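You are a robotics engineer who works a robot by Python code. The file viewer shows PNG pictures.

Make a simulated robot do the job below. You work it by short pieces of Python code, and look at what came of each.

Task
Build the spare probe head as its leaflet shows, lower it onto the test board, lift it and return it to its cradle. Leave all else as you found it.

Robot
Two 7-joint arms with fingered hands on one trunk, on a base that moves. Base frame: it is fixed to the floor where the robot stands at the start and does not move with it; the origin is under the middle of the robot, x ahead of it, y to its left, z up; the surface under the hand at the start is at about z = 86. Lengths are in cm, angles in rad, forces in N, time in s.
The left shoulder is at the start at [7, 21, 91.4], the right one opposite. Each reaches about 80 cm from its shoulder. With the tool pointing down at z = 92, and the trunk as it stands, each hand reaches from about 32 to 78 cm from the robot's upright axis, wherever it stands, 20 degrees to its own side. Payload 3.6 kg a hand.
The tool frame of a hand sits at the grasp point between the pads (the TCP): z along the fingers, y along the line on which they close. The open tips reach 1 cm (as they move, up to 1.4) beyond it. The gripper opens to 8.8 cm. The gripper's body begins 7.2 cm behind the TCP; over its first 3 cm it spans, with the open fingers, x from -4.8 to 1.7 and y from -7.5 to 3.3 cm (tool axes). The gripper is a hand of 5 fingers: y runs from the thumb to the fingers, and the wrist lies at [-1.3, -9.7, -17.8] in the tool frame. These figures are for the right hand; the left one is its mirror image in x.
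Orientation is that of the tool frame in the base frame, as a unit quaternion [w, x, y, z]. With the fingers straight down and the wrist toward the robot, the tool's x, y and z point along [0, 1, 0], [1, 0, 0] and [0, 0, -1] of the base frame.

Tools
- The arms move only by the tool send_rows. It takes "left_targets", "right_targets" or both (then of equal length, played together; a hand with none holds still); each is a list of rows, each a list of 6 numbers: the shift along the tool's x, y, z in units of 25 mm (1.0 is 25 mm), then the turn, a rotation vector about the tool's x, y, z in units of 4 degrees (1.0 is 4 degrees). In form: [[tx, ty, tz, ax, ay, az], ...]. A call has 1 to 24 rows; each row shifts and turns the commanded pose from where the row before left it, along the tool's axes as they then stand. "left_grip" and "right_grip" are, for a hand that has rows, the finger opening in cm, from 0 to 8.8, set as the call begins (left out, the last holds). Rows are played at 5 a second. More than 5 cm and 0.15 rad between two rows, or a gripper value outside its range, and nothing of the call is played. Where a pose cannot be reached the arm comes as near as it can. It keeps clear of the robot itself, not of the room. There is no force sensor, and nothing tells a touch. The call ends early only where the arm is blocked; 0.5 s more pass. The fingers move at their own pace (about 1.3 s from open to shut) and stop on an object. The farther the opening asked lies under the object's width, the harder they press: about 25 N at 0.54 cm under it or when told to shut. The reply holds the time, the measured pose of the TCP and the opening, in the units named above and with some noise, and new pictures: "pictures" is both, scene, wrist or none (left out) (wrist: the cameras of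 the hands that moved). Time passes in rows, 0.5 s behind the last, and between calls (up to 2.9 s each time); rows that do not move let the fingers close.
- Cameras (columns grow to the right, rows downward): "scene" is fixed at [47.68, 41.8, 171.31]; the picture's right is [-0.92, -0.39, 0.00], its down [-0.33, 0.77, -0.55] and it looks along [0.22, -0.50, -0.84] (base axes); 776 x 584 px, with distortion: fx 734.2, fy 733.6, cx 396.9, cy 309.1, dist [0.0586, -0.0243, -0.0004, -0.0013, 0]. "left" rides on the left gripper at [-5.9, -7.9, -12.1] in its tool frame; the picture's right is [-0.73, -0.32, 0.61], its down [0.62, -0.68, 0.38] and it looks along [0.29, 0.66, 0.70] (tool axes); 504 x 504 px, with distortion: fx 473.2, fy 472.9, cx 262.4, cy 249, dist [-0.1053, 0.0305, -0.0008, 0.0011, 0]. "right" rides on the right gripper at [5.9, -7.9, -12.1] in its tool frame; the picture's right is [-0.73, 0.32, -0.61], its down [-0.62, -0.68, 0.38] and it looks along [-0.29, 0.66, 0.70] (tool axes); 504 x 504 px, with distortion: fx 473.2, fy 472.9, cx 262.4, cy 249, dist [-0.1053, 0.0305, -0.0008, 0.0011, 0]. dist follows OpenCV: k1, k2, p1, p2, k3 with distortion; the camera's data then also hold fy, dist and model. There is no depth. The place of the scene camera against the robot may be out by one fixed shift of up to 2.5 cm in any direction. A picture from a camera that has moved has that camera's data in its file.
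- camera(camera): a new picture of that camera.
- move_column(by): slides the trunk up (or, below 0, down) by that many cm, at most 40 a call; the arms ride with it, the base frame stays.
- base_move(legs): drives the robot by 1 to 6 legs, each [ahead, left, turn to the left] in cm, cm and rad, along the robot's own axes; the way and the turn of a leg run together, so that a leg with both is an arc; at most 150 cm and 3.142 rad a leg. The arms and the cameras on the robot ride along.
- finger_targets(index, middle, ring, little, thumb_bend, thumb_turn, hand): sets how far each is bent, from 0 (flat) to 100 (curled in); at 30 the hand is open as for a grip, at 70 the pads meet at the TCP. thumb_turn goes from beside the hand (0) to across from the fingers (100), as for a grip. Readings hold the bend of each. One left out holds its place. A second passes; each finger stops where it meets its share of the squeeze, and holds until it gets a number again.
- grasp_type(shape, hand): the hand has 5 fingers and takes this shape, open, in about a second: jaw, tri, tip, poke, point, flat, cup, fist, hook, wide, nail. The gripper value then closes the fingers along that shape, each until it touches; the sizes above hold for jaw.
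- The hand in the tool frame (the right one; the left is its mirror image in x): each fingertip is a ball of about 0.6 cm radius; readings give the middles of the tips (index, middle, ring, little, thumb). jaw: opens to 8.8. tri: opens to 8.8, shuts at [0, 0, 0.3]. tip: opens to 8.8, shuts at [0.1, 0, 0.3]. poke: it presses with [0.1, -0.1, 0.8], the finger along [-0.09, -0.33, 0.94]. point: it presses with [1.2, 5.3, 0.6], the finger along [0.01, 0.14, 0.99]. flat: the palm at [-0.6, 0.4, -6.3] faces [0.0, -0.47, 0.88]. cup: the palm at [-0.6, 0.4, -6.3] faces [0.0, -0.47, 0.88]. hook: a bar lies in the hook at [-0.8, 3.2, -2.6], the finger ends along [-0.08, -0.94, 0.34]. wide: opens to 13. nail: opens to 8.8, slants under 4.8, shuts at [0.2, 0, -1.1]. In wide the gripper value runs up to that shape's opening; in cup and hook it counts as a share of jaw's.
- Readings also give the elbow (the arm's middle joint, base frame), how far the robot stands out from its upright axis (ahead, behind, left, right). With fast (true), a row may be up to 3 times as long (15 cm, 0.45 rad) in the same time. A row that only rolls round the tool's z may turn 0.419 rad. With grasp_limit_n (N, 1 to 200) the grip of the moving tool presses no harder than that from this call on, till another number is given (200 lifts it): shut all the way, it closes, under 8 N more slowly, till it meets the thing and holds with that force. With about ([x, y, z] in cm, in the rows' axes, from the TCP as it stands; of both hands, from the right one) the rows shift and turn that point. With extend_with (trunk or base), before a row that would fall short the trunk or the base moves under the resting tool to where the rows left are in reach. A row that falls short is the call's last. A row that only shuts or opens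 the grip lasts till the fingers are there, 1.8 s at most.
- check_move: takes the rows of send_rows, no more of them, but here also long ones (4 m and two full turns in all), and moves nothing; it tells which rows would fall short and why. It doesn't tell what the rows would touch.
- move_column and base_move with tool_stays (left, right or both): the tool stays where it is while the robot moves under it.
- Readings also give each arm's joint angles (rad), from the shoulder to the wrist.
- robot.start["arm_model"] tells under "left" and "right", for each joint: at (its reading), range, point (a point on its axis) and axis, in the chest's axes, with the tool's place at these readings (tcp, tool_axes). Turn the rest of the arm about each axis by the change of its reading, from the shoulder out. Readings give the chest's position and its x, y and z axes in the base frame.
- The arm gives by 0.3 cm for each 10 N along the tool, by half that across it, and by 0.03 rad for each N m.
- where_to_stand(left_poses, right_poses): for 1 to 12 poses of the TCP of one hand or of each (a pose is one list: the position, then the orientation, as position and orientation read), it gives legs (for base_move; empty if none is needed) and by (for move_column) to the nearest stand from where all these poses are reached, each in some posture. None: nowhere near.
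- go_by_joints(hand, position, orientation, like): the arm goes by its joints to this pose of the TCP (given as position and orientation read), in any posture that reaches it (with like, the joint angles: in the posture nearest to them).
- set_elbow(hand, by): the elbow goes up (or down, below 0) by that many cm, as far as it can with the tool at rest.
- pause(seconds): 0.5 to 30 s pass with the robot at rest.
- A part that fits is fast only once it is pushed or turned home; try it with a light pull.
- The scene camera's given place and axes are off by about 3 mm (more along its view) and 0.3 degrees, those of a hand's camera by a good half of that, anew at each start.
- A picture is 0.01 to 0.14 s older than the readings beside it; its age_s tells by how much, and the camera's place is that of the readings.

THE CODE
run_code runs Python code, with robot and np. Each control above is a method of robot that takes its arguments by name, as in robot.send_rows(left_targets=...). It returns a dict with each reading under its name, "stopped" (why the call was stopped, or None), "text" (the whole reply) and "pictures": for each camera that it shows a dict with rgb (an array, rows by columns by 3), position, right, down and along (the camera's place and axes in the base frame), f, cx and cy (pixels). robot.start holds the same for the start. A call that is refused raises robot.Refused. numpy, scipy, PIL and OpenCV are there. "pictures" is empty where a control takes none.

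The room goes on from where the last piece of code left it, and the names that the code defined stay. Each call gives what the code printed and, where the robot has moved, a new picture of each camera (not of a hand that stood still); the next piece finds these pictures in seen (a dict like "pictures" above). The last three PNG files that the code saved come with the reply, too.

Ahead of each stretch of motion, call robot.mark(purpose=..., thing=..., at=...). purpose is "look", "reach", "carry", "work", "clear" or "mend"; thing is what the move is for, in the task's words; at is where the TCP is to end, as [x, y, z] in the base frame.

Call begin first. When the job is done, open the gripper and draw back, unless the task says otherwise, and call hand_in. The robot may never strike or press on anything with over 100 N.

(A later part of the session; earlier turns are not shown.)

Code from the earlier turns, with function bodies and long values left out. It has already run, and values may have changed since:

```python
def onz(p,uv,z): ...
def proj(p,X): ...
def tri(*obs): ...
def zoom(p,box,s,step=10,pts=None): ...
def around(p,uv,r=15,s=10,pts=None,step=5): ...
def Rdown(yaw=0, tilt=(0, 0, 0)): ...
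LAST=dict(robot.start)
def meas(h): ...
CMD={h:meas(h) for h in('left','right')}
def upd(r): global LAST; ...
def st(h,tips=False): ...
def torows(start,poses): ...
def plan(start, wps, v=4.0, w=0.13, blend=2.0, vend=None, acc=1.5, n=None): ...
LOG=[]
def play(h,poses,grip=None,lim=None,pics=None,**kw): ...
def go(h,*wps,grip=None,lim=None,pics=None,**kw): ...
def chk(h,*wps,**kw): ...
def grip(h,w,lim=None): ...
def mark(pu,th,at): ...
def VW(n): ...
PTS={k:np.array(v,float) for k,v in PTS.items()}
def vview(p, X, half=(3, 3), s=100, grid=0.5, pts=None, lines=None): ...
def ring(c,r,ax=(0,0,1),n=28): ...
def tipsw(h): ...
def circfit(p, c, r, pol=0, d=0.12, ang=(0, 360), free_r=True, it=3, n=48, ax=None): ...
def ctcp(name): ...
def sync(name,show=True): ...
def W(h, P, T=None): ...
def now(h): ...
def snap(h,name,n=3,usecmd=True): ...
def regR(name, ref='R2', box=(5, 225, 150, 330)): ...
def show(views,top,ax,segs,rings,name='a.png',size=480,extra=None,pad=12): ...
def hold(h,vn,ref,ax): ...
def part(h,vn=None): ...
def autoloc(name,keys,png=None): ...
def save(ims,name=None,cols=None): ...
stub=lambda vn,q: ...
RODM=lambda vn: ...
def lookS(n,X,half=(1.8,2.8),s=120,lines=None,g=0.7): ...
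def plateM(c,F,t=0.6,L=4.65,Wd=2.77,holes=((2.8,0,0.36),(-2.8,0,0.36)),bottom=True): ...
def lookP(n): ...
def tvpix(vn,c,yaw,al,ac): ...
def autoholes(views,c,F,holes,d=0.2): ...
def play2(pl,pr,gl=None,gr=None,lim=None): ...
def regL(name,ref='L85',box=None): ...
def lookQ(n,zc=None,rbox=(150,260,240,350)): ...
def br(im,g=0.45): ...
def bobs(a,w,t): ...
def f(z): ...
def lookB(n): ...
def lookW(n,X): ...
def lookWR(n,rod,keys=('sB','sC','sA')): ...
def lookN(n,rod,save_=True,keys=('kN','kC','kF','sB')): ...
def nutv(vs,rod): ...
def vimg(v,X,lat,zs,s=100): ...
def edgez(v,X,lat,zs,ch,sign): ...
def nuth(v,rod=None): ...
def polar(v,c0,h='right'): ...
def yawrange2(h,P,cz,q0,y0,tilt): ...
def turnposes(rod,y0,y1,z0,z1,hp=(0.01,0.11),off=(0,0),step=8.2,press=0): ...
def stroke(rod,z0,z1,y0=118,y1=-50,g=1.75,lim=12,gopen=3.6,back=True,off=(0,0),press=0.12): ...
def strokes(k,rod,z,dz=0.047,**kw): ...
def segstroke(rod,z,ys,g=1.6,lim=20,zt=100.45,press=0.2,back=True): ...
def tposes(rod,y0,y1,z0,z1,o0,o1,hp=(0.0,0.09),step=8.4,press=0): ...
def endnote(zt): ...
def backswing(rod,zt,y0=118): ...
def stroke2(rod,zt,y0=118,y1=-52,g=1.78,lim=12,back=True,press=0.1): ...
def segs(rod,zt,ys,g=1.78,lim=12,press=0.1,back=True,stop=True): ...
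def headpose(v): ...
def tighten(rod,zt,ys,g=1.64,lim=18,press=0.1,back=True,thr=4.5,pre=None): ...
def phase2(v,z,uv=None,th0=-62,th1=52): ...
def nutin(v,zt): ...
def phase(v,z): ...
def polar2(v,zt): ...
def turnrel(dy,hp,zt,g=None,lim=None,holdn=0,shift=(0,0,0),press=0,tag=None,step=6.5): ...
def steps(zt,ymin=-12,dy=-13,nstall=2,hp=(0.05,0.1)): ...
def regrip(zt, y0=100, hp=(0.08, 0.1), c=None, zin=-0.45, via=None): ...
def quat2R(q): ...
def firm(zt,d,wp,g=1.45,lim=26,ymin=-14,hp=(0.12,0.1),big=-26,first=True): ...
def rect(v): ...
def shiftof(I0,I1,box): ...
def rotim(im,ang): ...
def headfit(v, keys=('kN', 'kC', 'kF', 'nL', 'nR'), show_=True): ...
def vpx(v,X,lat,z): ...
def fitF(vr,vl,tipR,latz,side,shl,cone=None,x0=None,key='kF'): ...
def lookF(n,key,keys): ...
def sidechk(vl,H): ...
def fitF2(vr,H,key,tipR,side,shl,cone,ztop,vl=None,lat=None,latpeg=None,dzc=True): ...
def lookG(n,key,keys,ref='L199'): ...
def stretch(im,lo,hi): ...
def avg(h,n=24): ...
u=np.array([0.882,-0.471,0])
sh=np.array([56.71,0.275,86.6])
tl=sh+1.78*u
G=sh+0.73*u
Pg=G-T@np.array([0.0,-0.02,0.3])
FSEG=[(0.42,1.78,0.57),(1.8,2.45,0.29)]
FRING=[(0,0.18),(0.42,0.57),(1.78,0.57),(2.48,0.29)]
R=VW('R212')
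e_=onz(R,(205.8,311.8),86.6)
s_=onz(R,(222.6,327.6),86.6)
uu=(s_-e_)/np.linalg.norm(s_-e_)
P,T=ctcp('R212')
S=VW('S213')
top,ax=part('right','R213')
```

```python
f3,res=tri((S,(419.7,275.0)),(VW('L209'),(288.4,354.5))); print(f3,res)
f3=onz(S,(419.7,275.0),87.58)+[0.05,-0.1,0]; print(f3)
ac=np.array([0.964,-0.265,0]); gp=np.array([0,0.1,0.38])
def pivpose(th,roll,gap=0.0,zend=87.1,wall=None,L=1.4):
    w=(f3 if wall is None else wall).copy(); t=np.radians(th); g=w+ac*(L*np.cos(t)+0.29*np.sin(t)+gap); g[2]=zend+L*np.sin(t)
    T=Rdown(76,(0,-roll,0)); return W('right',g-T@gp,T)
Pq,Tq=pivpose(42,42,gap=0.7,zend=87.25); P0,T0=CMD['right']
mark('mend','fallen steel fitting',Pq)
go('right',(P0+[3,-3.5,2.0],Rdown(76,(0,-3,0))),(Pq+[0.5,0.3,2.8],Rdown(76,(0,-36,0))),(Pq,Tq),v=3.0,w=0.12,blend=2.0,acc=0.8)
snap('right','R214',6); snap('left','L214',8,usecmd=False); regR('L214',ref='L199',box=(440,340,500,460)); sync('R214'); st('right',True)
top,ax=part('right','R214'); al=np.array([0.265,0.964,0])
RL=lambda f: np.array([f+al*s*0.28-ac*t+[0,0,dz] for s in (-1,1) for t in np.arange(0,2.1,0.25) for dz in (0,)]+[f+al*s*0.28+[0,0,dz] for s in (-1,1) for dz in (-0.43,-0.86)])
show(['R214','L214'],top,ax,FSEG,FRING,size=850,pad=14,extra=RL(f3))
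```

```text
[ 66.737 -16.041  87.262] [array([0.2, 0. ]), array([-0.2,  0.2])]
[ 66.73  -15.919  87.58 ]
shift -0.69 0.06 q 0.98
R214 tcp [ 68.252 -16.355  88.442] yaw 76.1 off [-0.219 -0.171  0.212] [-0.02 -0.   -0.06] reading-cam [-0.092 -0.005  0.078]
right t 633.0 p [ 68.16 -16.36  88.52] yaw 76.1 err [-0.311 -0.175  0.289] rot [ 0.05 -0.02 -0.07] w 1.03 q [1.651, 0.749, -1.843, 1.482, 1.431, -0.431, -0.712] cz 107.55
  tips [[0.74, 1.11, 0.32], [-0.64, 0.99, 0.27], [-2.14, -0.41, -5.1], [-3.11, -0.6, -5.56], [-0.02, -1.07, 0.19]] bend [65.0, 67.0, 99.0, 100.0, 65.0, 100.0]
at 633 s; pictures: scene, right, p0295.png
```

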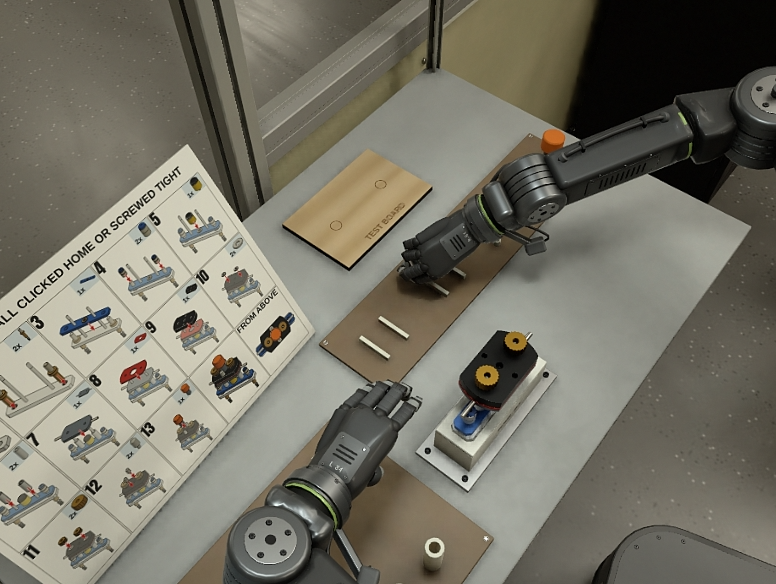

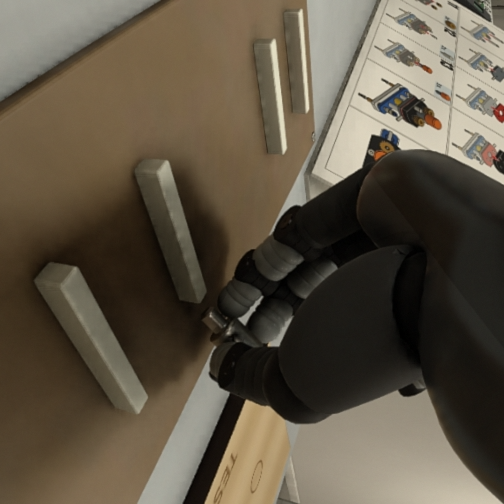

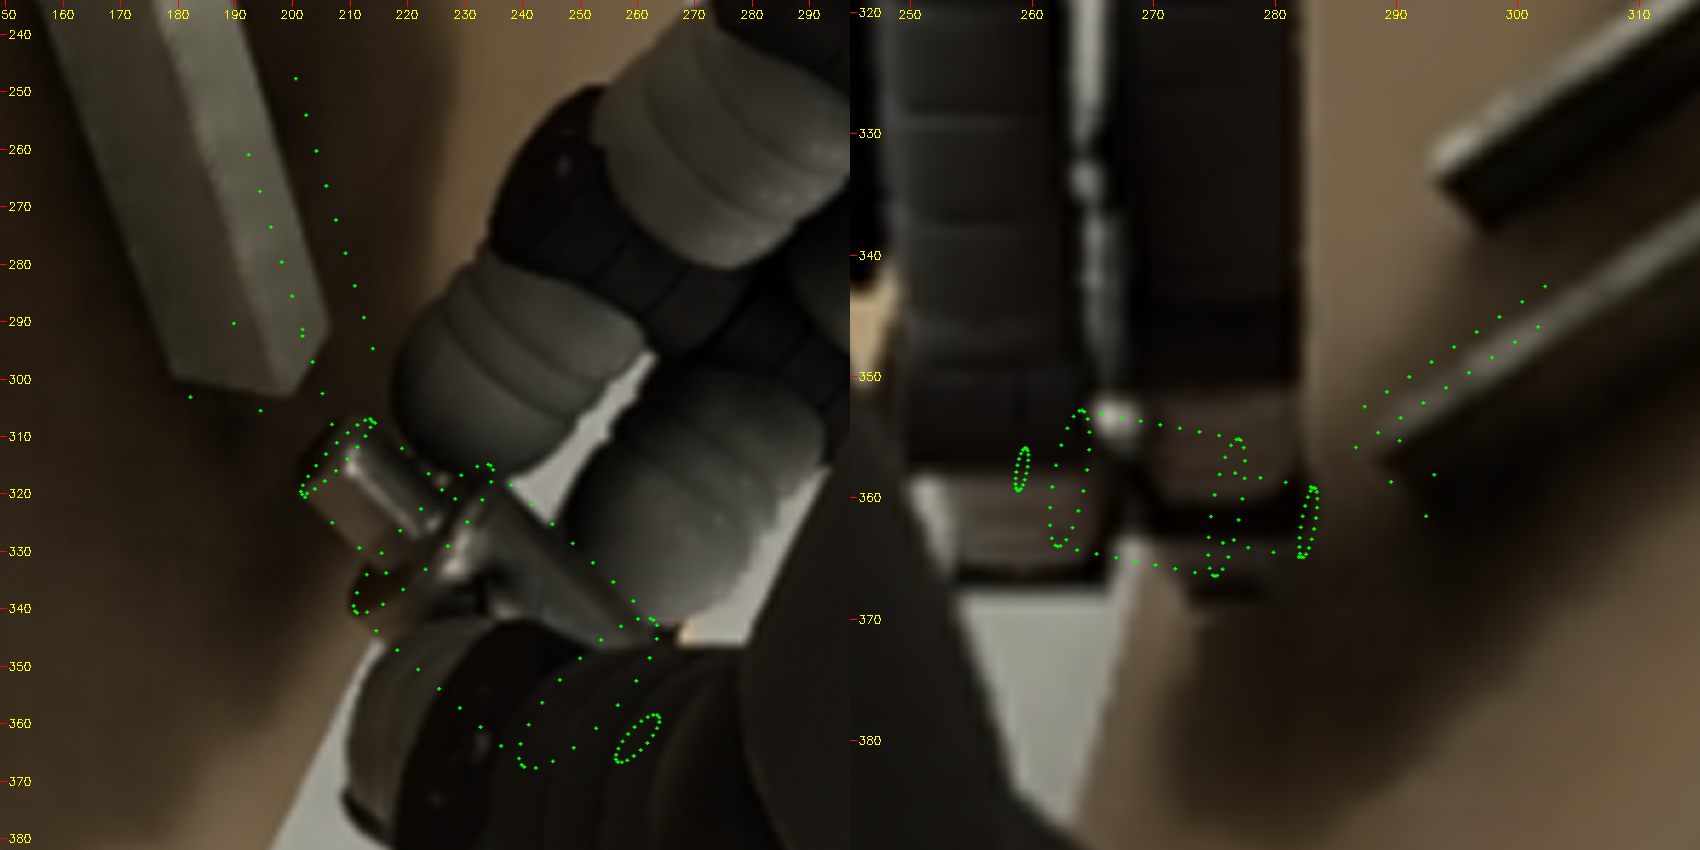

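```python
R=VW('R214'); Lq=VW('L209')
b=onz(R,(179.5,299.5),86.72); print('bottom',b)
c1=tri((R,(199.8,302.5)),(Lq,(289.2,352.6))); c2=tri((R,(206.6,291)),(Lq,(287.7,356.5))); print(c1,c2)
for z in (87.3,87.4,87.5): print(z,onz(R,(199.8,302.5),z),onz(R,(206.6,291),z))
top,ax=part('right','R214'); print('peg end',top-2.5*ax,ax)
```

```text
bottom [ 66.418 -16.183  86.72 ]
(array([ 66.536, -16.105,  87.344]), [array([-0.2, -0.1]), array([-0.1, -0. ])]) (array([ 66.776, -15.589,  87.327]), [array([0.3, 0.2]), array([0.1, 0. ])])
87.3 [ 66.642 -16.065  87.3  ] [ 66.801 -15.572  87.3  ]
87.4 [ 66.443 -16.145  87.4  ] [ 66.6   -15.661  87.4  ]
87.5 [ 66.245 -16.226  87.5  ] [ 66.399 -15.749  87.5  ]
peg end [ 67.633 -15.98   87.187] [ 0.66  -0.305  0.686]
at 633 s; pictures: none, as the robot has not moved
```

```python
wall=np.array([66.55,-15.89,87.37])-0.1*al
ps=[pivpose(44,42,0.45,87.05,wall),pivpose(44,42,0.12,86.99,wall),pivpose(46,41,0,86.98,wall)]+[pivpose(th,r,0,86.98,wall) for th,r in ((50,38),(55,34),(60,30),(64,26),(66,24))]
play('right',ps)
snap('right','R215',6); snap('left','L215',8,usecmd=False); regR('L215',ref='L199',box=(440,340,500,460)); sync('R215'); st('right',True)
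save([br(zoom(VW('R215'),(175,270,300,390),7.5),0.5),br(zoom(VW('L215'),(245,320,315,390),12),0.5)])
```

```text
shift -0.84 -0.06 q 0.98
R215 tcp [ 67.217 -16.244  88.682] yaw 75.9 off [-0.155 -0.147  0.288] [-0.09 -0.06 -0.11] reading-cam [-0.037  0.014  0.178]
right t 635.3 p [ 67.18 -16.23  88.86] yaw 76.0 err [-0.193 -0.134  0.466] rot [-0.1  -0.06 -0.05] w 0.59 q [1.634, 0.674, -1.74, 1.271, 1.899, -0.735, -0.998] cz 107.58
  tips [[0.74, 0.81, 0.36], [-0.68, 0.79, 0.3], [-2.12, -0.66, -4.82], [-2.99, -0.6, -5.36], [0.02, -0.91, 0.16]] bend [68.0, 68.0, 96.0, 97.0, 67.0, 100.0]
at 635 s; pictures: scene, right, p0296.png
```

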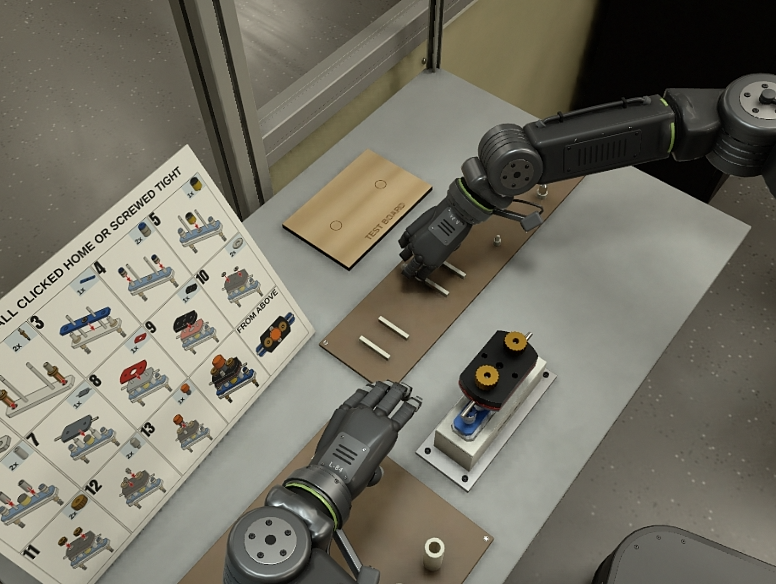

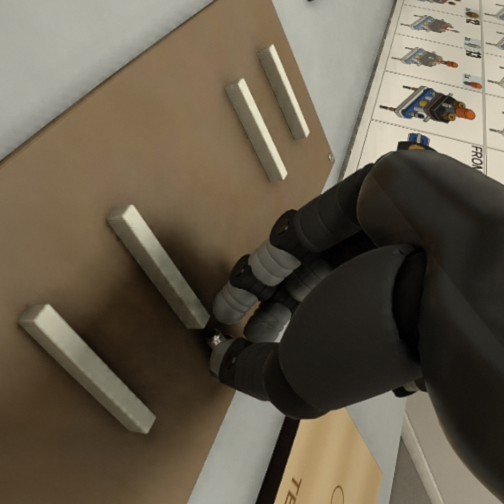

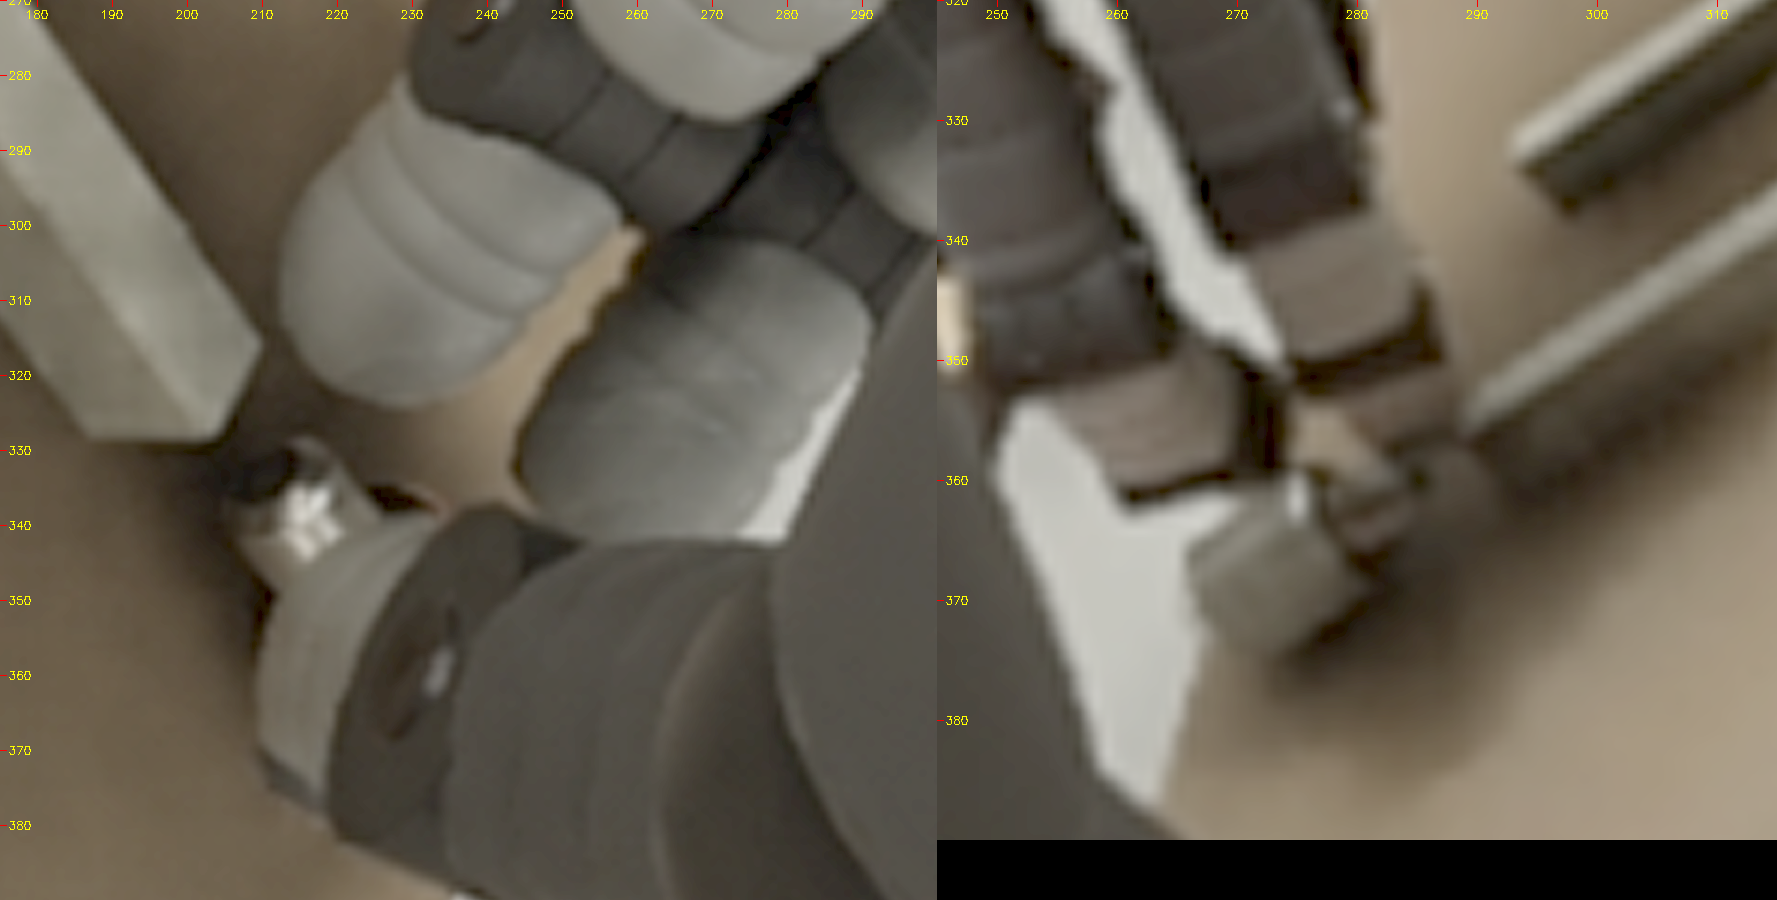

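```python
FSEG=[(0.42,1.78,0.57),(1.8,2.45,0.29)]; FRING=[(0,0.18),(0.42,0.57),(1.78,0.57),(2.48,0.29)]
for v,uv,z in (('R205',(256.0,313.3),100.42),('R204',(255.3,314.7),100.72)):
    Hx=headfit(v,('kN','kC','nL'),show_=False); print(v,'top-hole',onz(VW(v),uv,z)-Hx['kF'])
ims=[]
for v in ['R154','R160','R176','R177']:
    p=VW(v); c0=np.array([50.7,19.6,92.0]); uv=proj(p,c0)
    c,r=circfit(p,c0,0.9,d=0.4); c,r=circfit(p,c,r,d=0.15); c2,r2=circfit(p,c,0.5,d=0.15,pol=1); print(v,c,r,c2,r2)
    ims.append(around(p,proj(p,c),22,10,pts=proj(p,np.r_[ring(c,r,n=20),ring(c2,r2,n=20)])))
save(ims)
R=VW('R213'); c,r=circfit(R,PTS['kF'],0.32,d=0.2,pol=1); c,r=circfit(R,c,r,d=0.06,pol=1); print('kF',c,r)
save([br(around(VW(v),proj(VW(v),PTS['kF']),34,12),0.4) for v in ['R210','R213']]+[around(VW('R190'),(187,361),26,15)])
```

```text
kN [-0.02  0.21] r 0.32
kC [-0.1  0.2] r 0.41
nL [-0.12  0.18] r 0.33
head shift [-0.077  0.199] dyaw 0.20
R205 top-hole [-0.041  0.099  1.82 ]
kN [-0.    0.13] r 0.32
kC [-0.08  0.12] r 0.42
nL [-0.08  0.09] r 0.33
head shift [-0.055  0.113] dyaw -0.09
R204 top-hole [0.002 0.044 2.12 ]
R154 [50.918 19.727 92.   ] 0.8229806441592155 [50.855 19.475 92.   ] 0.5829747576507835
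R160 [50.826 19.646 92.   ] 0.8232502198621895 [50.8   19.378 92.   ] 0.575315495837604
R176 [50.753 19.709 92.   ] 0.8284002225184464 [50.722 19.45  92.   ] 0.5786526807189938
R177 [50.847 19.681 92.   ] 0.824374437920273 [50.779 19.426 92.   ] 0.5803777976453394
kF [52.856 -0.751 98.615] 0.339211071417497
scaled 0.8084577114427861
at 635 s; pictures: p0297.png, p0298.png
```

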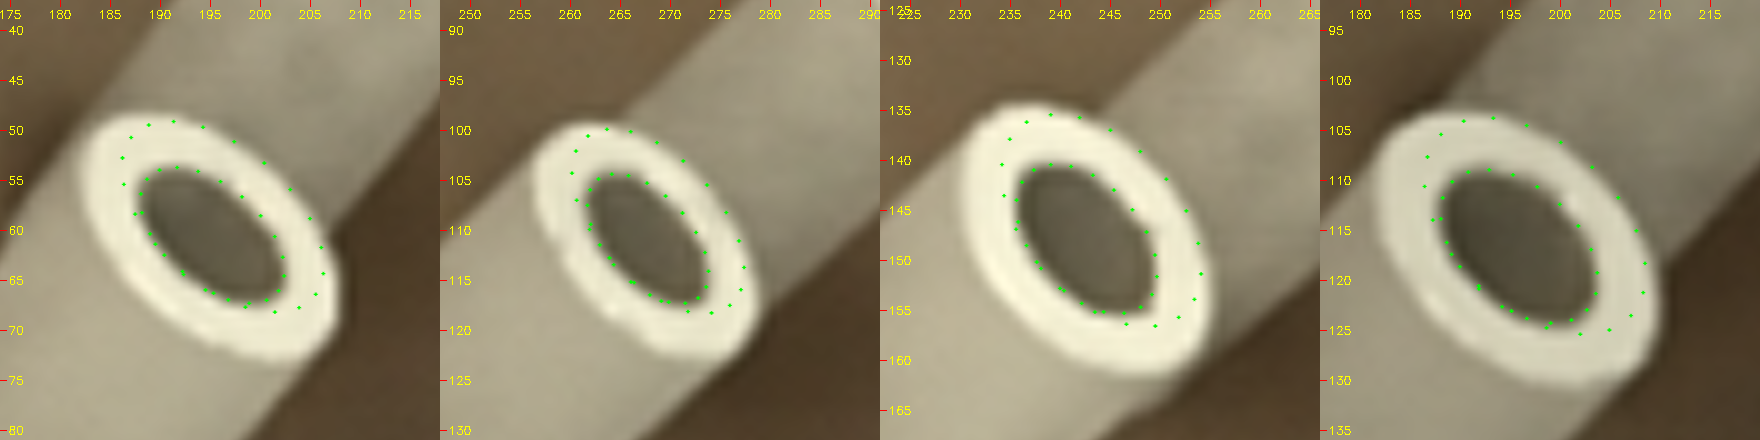

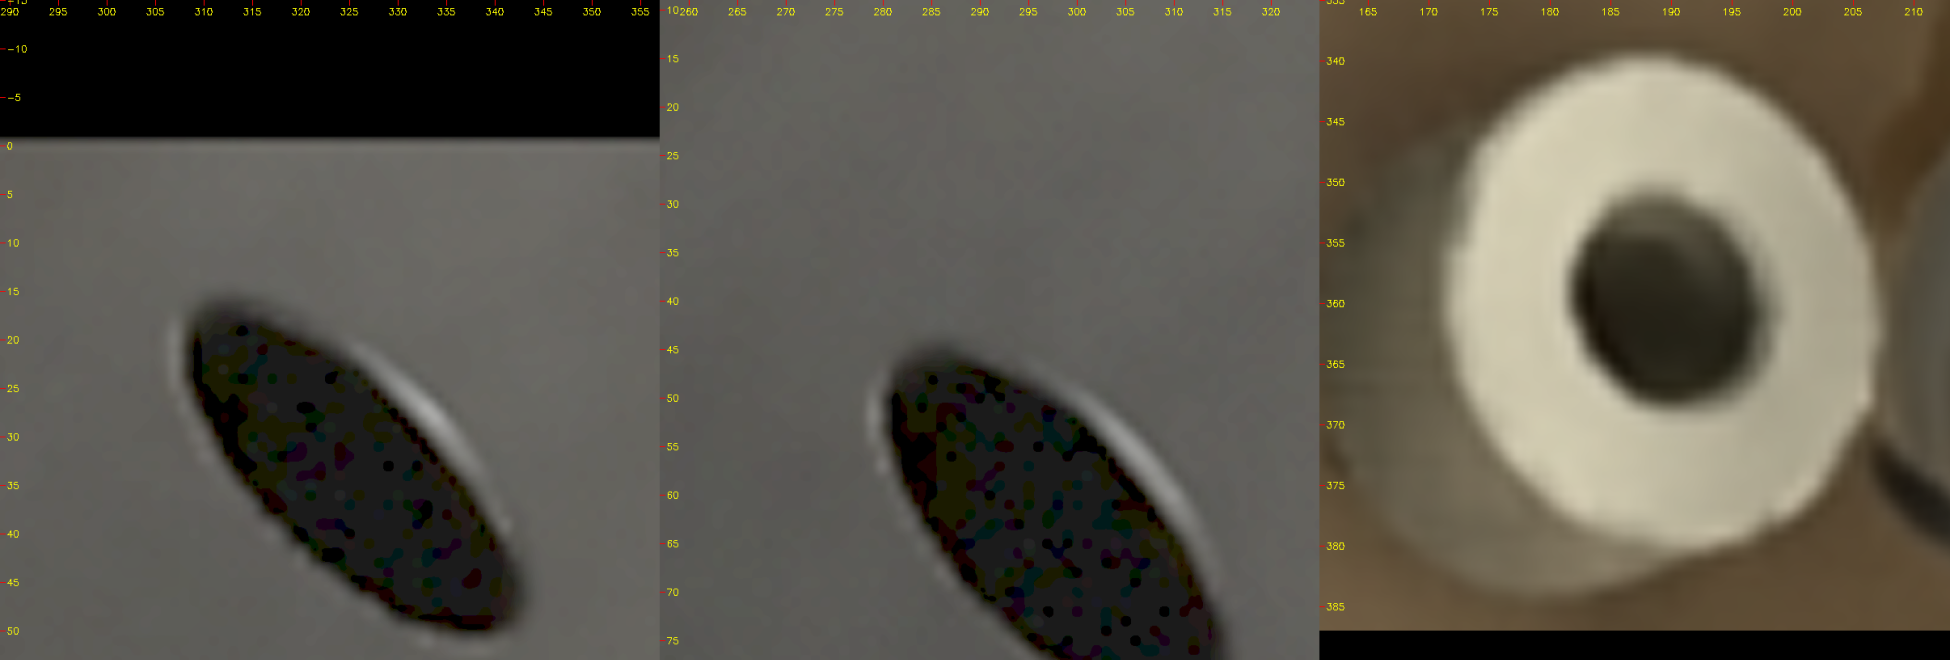

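```python
Lq=VW('L215'); s_=onz(Lq,(277.6,364.3),87.2); c_=onz(Lq,(269.5,370.5),87.2); e_=onz(VW('R215'),(211,334.5),87.29); print(s_,c_,e_)
uu=(c_-s_); uu/=np.linalg.norm(uu); print(np.degrees(np.arctan2(uu[1],uu[0])))
G=e_+1.7*uu; T=Rdown(62)
P0,T0=CMD['right']
mark('mend','fallen steel fitting',G+[0,0,-1.1])
go('right',(P0+[0.1,0,1.0],T0),W('right',np.r_[G[:2],89.3]-T@np.array([0.2,0,0]),T),v=2.0,w=0.12,blend=0.8,acc=0.8)
r=upd(robot.grasp_type(shape='nail',hand='right')); 
snap('right','R216',6); snap('left','L216',8,usecmd=False); regR('L216',ref='L199',box=(440,340,500,460)); sync('R216'); st('right',True)
save([br(zoom(VW('R216'),(165,290,285,400),7.5),0.6),br(zoom(VW('L216'),(245,330,315,395),12),0.6)])
```

```text
[ 68.3   -16.336  87.2  ] [ 69.413 -16.46   87.2  ] [ 67.231 -16.118  87.29 ]
-6.327447758076838
shift -0.87 -0.26 q 0.97
R216 tcp [ 69.088 -16.414  89.205] yaw 61.8 off [-0.164 -0.161  0.193] [-0.16 -0.1  -0.29] reading-cam [-0.138 -0.056  0.105]
right t 638.8 p [ 68.95 -16.47  89.31] yaw 61.8 err [-0.303 -0.218  0.298] rot [-0.12 -0.17 -0.35] w 8.23 q [1.59, 0.414, -1.639, 0.691, 2.128, -1.112, -0.927] cz 107.58
  tips [[0.08, 4.72, 0.26], [-0.65, -0.41, -3.67], [-2.12, -0.61, -4.71], [-2.98, -0.71, -5.15], [0.03, -4.83, 0.22]] bend [32.0, 91.0, 95.0, 97.0, 32.0, 97.0]
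at 639 s; pictures: scene, right, p0299.png
```

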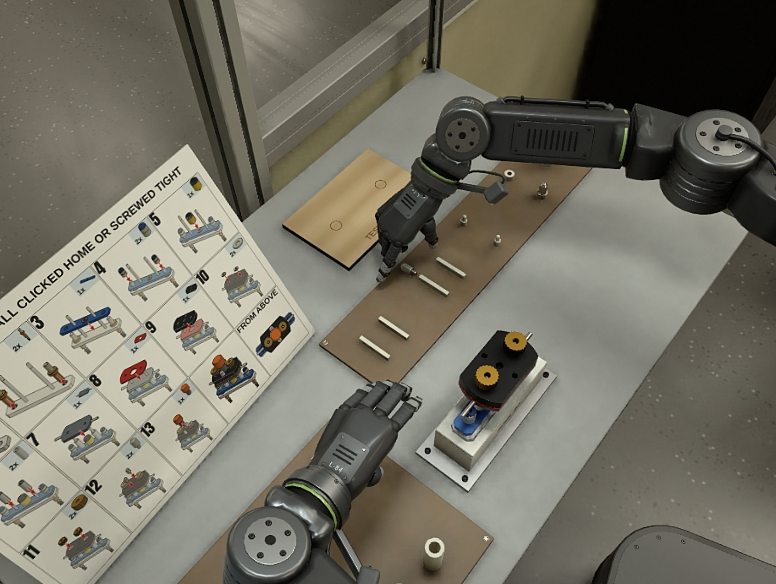

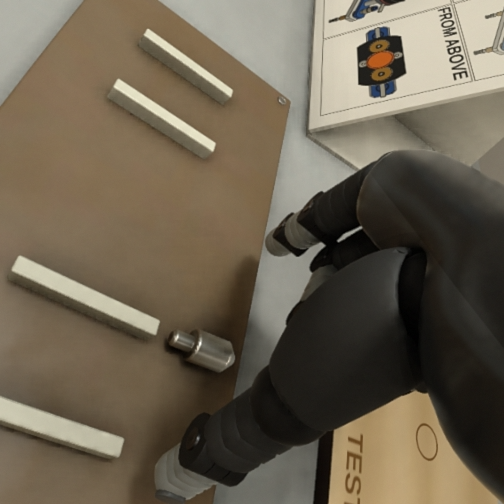

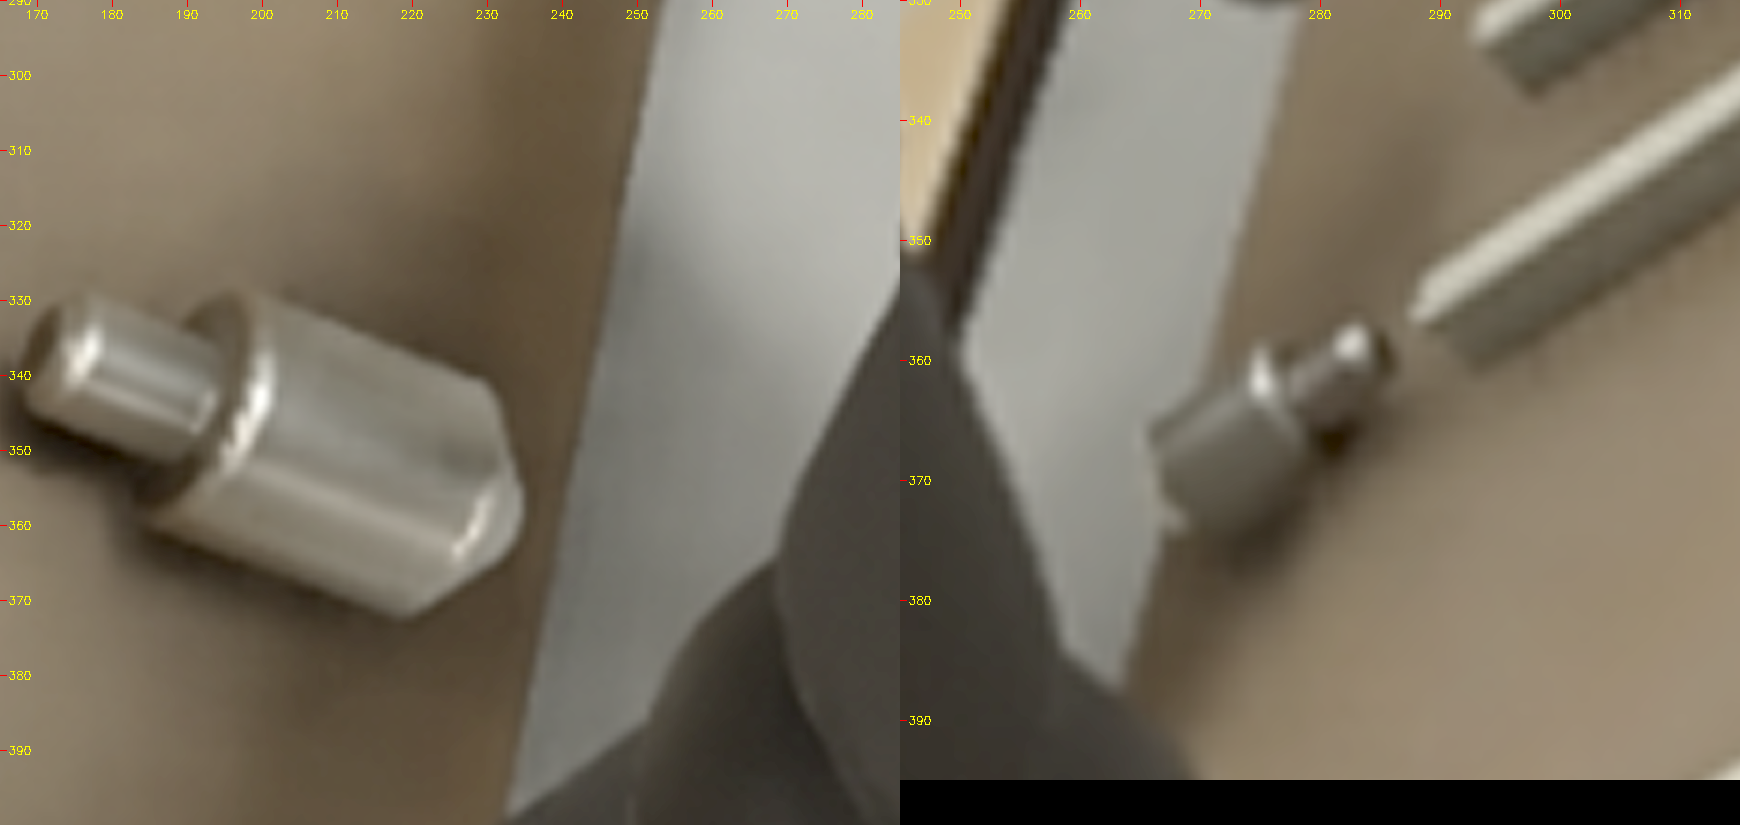

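```python
R=VW('R216'); Lq=VW('L216')
print(tri((R,(192.3,343.7)),(Lq,(277.6,364.3))),tri((R,(224,356.3)),(Lq,(269.3,370.3))))
for z in (87.2,87.29):
    s_=onz(R,(192.3,343.7),z); c_=onz(R,(224,356.3),z); e_=onz(R,(172.5,336.7),z); print(z,e_,s_,c_,np.linalg.norm(c_-s_),np.degrees(np.arctan2(*(c_-e_)[1::-1])))
for h,c,L in LOG:
    if h=='right' and L['right_shape']=='nail' and L['time']<600: print(L['time'],'z',L['right_position'][2],'cmd z %.2f'%c[0][2],'w',L['right_gripper_width'],[L['right_fingertips'][i] for i in (0,1,4)])
save([br(zoom(VW('R113'),(190,230,340,420),5),0.6)])
```

```text
(array([ 68.289, -16.225,  87.234]), [array([-0.4,  0. ]), array([-0.1,  0. ])]) (array([ 69.526, -16.545,  87.222]), [array([-2.3,  0.2]), array([-0.8,  0.1])])
87.2 [ 67.543 -16.062  87.2  ] [ 68.322 -16.211  87.2  ] [ 69.643 -16.521  87.2  ] 1.356316258352131 -12.315554314578614
87.29 [ 67.496 -16.091  87.29 ] [ 68.271 -16.24   87.29 ] [ 69.583 -16.547  87.29 ] 1.347725050269566 -12.31555431457865
264.6 z 88.9 cmd z 88.83 w 3.46 [[0.08, 1.91, -1.12], [-0.73, -0.37, -4.02], [0.07, -2.68, -1.07]]
266.5 z 86.73 cmd z 86.79 w 2.86 [[0.25, 1.97, -1.08], [-0.76, -0.29, -3.9], [0.12, -2.18, -1.17]]
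267.5 z 86.26 cmd z 86.17 w 2.86 [[0.25, 1.97, -1.08], [-0.76, -0.29, -3.9], [0.12, -2.18, -1.17]]
269.1 z 86.3 cmd z 86.17 w 1.15 [[0.29, 0.94, -0.98], [-0.78, -0.32, -4.48], [0.16, -1.49, -1.08]]
270.4 z 89.05 cmd z 89.07 w 1.12 [[0.29, 0.94, -0.98], [-0.77, -0.33, -4.68], [0.16, -1.49, -1.08]]
274.7 z 99.79 cmd z 99.84 w 1.14 [[0.29, 1.0, -1.08], [-0.77, -0.33, -4.68], [0.16, -1.49, -1.08]]
275.9 z 98.91 cmd z 98.94 w 1.11 [[0.29, 1.0, -1.08], [-0.77, -0.33, -4.68], [0.16, -1.49, -1.08]]
276.7 z 98.41 cmd z 98.44 w 1.0 [[0.16, 1.01, -1.0], [-0.77, -0.33, -4.68], [0.16, -1.49, -1.08]]
278.2 z 98.45 cmd z 98.44 w 3.5 [[0.13, 2.28, -1.23], [-0.78, -0.26, -3.99], [0.09, -2.39, -1.18]]
281.9 z 88.52 cmd z 88.54 w 3.44 [[0.13, 2.28, -1.23], [-0.78, -0.26, -3.99], [0.09, -2.39, -1.18]]
283.0 z 86.58 cmd z 86.55 w 3.44 [[0.13, 2.28, -1.23], [-0.78, -0.26, -3.99], [0.09, -2.39, -1.18]]
283.6 z 86.29 cmd z 86.09 w 3.44 [[0.13, 2.28, -1.23], [-0.78, -0.26, -3.99], [0.09, -2.39, -1.18]]
285.2 z 86.26 cmd z 86.09 w 1.39 [[0.34, 1.16, -1.09], [-0.78, -0.25, -4.18], [0.16, -1.54, -1.28]]
286.5 z 89.04 cmd z 88.99 w 1.19 [[0.27, 1.13, -0.94], [-0.68, -0.24, -4.83], [0.14, -1.47, -1.13]]
290.2 z 99.68 cmd z 99.73 w 1.2 [[0.27, 1.13, -0.94], [-0.68, -0.24, -4.83], [0.14, -1.47, -1.13]]
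291.4 z 98.87 cmd z 98.78 w 1.2 [[0.27, 1.13, -0.94], [-0.68, -0.24, -4.83], [0.14, -1.47, -1.13]]
292.0 z 98.37 cmd z 98.33 w 1.2 [[0.27, 1.13, -0.94], [-0.68, -0.24, -4.83], [0.14, -1.47, -1.13]]
293.6 z 98.37 cmd z 98.33 w 3.28 [[0.1, 2.18, -1.06], [-0.63, -0.23, -4.08], [0.14, -2.39, -1.22]]
297.0 z 92.03 cmd z 92.09 w 3.28 [[0.11, 2.27, -1.02], [-0.63, -0.23, -4.08], [0.14, -2.39, -1.22]]
at 639 s; pictures: p0300.png
```

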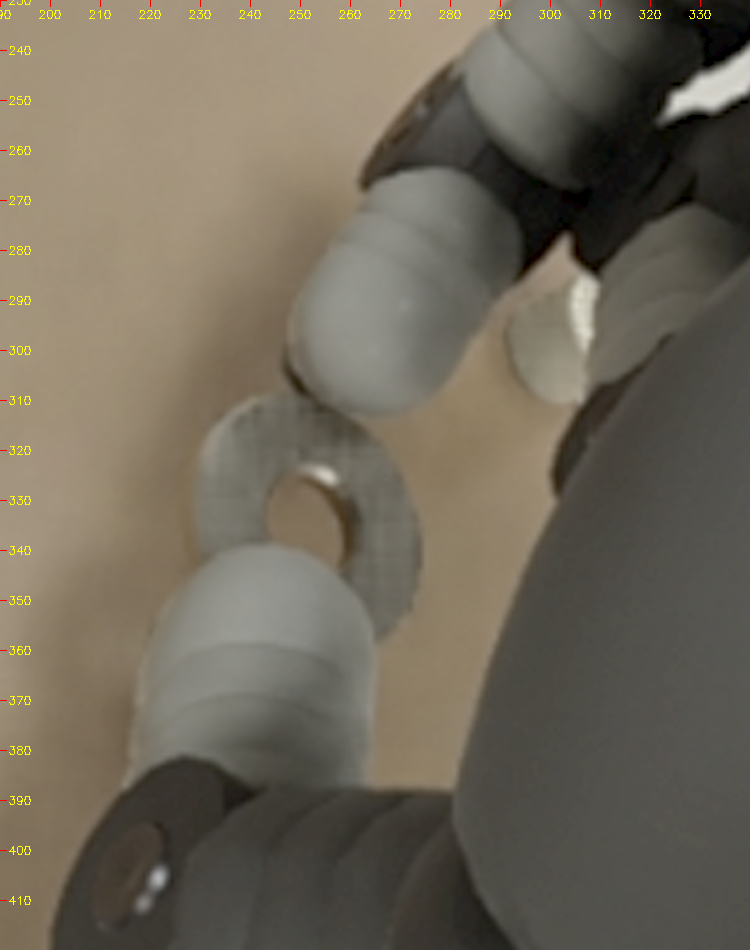

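```python
u=np.array([0.977,-0.213,0]); sh=np.array([68.29,-16.225,87.24]); tl=sh+1.78*u; G=sh+0.93*u
T=Rdown(77.7); npt=np.array([0.2,-0.18,0]); Pg=G-T@npt; Pg[2]=86.6
P0,T0=CMD['right']
go('right',W('right',np.r_[Pg[:2],88.7],Rdown(75)),W('right',Pg,T),grip=2.4,v=0.9,w=0.08,blend=0.6,acc=0.4)
snap('right','R217',6); snap('left','L217',8,usecmd=False); regR('L217',ref='L199',box=(440,340,500,460)); sync('R217'); st('right',True)
P,T=ctcp('R217'); print('grip point in hand',T.T@(G-P))
show(['R217'],tl,u,FSEG,FRING,size=850,pad=30)
```

```text
shift -0.81 -0.74 q 0.97
R217 tcp [ 69.379 -16.297  88.007] yaw 73.1 off [-0.218 -0.169  1.6  ] [-0.03  0.04 -4.87] reading-cam [-0.139 -0.083  0.793]
right t 640.4 p [ 69.24 -16.38  88.8 ] yaw 70.8 err [-0.357 -0.252  2.393] rot [-0.04  0.01 -7.22] w 2.59 q [1.562, 0.155, -1.562, 0.147, 2.187, -1.368, -1.309] cz 107.25
  tips [[0.18, 1.7, -1.03], [-0.63, -0.35, -4.0], [-2.12, -0.61, -4.71], [-2.98, -0.71, -5.15], [0.13, -2.04, -1.24]] bend [71.0, 93.0, 95.0, 97.0, 50.0, 100.0]
grip point in hand [ 0.133 -0.174  0.767]
at 640 s; pictures: scene, right, p0301.png
```

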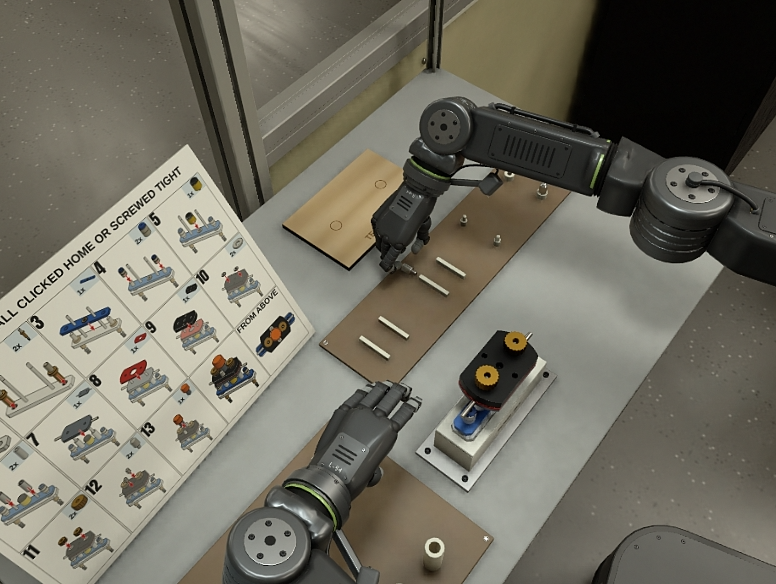

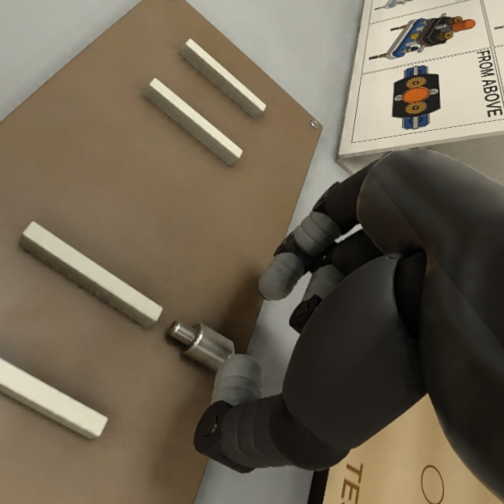

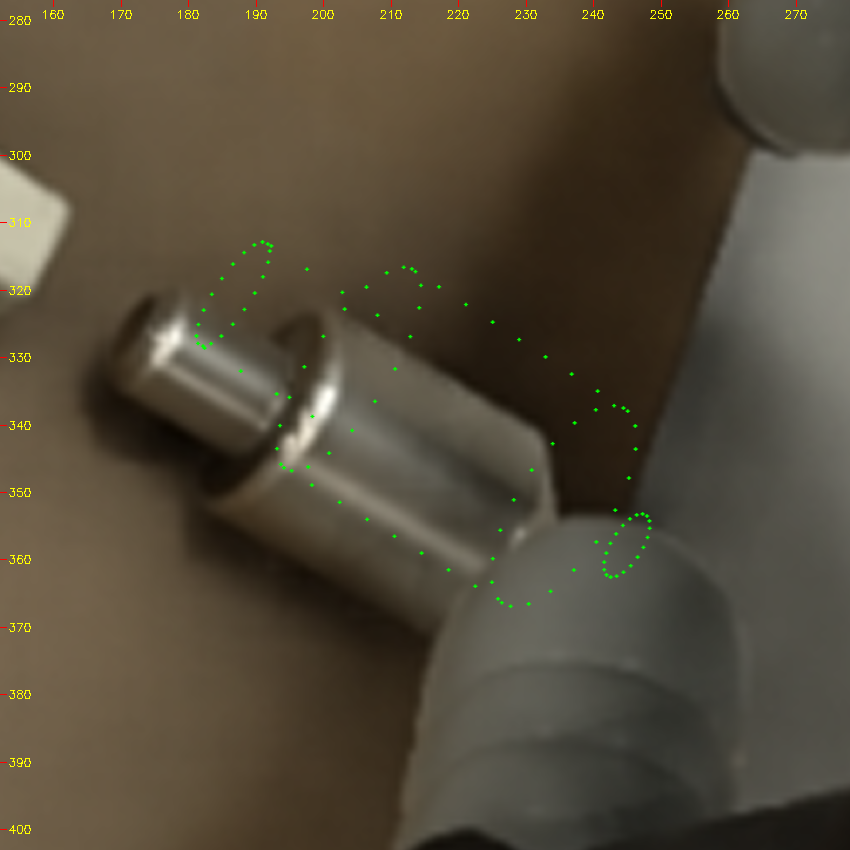

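```python
import inspect
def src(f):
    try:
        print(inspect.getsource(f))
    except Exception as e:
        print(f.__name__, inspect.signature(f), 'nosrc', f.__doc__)
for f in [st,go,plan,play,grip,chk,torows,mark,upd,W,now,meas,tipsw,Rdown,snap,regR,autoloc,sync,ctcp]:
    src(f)
print(LAST['text'])
```

```text
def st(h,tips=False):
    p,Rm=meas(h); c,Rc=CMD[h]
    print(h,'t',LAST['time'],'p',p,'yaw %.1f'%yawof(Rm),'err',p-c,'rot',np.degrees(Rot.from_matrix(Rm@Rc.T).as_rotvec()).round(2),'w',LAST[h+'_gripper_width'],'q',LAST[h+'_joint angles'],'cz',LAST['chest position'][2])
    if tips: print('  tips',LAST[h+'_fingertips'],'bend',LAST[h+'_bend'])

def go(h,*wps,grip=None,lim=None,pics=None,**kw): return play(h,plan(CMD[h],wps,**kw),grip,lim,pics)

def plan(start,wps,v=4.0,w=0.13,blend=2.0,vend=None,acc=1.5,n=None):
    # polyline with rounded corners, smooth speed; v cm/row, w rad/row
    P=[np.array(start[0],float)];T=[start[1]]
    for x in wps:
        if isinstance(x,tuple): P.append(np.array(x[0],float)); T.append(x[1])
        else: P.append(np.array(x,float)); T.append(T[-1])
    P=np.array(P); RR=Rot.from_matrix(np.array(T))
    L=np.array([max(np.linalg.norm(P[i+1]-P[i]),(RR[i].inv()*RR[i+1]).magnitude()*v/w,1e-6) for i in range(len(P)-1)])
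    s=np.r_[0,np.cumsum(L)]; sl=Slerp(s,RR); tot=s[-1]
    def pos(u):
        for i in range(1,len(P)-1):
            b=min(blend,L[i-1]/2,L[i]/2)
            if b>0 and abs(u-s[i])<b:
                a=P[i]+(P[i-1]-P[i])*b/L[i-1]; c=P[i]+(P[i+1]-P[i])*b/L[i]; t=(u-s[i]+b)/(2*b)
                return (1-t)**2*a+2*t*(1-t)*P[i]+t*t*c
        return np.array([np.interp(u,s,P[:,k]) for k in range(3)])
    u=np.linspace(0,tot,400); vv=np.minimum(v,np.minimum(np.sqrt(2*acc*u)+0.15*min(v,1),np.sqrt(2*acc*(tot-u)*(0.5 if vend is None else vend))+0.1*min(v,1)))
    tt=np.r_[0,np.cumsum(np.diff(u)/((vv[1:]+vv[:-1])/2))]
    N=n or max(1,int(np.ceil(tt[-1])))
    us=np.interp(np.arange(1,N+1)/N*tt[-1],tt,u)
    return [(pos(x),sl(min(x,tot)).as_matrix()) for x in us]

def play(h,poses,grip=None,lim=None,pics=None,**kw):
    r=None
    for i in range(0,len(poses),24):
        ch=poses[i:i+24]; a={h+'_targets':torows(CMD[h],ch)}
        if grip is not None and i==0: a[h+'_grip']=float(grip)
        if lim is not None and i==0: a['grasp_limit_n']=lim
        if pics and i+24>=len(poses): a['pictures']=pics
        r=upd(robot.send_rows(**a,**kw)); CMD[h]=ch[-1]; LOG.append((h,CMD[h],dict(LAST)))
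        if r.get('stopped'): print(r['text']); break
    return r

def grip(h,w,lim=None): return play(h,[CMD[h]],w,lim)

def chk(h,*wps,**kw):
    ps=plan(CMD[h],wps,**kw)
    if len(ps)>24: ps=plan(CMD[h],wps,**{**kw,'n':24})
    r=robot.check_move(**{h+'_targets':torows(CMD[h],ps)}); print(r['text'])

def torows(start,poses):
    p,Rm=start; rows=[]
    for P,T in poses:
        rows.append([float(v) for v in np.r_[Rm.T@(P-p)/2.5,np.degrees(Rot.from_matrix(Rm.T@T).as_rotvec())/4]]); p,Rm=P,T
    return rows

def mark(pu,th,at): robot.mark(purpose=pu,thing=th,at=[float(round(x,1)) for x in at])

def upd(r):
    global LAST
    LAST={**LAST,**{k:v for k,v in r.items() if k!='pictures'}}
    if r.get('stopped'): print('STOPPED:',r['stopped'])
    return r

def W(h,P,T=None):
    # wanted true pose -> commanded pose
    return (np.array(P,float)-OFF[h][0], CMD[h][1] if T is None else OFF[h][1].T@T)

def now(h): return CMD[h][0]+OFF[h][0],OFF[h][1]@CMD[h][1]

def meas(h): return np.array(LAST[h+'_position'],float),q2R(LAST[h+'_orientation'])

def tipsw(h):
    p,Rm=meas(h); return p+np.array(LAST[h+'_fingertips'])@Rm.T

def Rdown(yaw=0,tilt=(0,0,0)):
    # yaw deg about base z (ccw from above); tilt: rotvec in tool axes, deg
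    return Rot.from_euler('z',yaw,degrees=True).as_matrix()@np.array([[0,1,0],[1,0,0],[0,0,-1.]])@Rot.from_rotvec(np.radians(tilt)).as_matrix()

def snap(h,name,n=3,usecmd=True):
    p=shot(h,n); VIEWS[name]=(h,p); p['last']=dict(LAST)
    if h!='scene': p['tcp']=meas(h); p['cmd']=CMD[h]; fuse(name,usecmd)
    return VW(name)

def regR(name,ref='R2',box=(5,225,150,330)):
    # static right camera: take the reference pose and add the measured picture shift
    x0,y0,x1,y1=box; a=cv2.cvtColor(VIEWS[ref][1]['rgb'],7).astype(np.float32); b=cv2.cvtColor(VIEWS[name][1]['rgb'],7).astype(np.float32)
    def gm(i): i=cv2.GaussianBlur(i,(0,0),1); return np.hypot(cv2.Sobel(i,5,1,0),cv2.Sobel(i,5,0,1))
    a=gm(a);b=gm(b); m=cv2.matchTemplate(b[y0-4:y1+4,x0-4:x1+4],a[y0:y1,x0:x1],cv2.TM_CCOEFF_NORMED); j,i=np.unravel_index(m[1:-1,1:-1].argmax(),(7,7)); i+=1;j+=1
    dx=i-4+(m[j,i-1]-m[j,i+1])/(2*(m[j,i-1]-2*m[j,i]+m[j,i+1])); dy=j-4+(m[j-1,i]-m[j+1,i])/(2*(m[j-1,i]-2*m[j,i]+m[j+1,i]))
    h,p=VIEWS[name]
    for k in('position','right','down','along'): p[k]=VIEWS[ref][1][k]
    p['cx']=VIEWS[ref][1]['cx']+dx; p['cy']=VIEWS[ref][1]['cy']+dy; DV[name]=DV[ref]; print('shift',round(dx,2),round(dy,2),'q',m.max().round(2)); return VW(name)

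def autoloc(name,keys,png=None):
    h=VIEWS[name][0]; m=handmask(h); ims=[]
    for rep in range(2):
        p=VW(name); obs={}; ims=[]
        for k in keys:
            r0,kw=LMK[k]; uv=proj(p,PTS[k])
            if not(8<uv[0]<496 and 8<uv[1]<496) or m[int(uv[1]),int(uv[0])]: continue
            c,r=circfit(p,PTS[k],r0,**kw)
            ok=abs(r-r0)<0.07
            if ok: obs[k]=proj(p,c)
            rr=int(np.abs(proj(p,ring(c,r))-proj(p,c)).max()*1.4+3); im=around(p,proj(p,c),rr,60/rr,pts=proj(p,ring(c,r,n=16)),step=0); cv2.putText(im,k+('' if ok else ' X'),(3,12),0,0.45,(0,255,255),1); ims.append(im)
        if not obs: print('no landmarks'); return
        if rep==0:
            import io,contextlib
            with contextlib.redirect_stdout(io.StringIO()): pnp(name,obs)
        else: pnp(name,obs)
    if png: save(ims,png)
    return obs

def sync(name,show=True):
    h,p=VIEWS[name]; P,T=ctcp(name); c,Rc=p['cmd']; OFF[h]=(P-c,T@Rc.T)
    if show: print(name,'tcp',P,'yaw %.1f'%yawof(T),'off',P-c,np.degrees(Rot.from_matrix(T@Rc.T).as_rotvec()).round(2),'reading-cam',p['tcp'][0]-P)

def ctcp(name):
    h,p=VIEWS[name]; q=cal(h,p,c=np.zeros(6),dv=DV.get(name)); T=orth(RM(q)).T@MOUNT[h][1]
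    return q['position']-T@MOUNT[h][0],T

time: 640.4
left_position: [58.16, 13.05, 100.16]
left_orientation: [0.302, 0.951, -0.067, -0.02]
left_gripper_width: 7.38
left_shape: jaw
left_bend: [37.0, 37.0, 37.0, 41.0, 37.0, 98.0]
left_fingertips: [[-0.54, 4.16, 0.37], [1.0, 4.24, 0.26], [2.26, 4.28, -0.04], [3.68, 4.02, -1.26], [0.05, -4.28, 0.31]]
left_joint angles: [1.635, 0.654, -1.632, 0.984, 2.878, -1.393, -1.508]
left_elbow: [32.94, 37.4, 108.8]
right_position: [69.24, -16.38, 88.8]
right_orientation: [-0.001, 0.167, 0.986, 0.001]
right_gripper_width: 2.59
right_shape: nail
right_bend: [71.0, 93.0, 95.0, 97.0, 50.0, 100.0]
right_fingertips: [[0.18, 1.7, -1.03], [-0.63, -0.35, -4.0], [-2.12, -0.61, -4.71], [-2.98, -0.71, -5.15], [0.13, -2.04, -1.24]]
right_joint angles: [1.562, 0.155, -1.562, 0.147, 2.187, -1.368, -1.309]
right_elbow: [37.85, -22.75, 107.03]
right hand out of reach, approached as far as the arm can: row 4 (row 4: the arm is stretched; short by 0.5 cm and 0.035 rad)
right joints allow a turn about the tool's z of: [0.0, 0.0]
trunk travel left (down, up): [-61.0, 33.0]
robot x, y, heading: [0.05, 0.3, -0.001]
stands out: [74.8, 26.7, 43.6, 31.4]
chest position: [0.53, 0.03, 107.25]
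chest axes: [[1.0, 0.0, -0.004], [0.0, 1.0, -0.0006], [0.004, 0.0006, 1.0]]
at 640 s; pictures: none, as the robot has not moved
```

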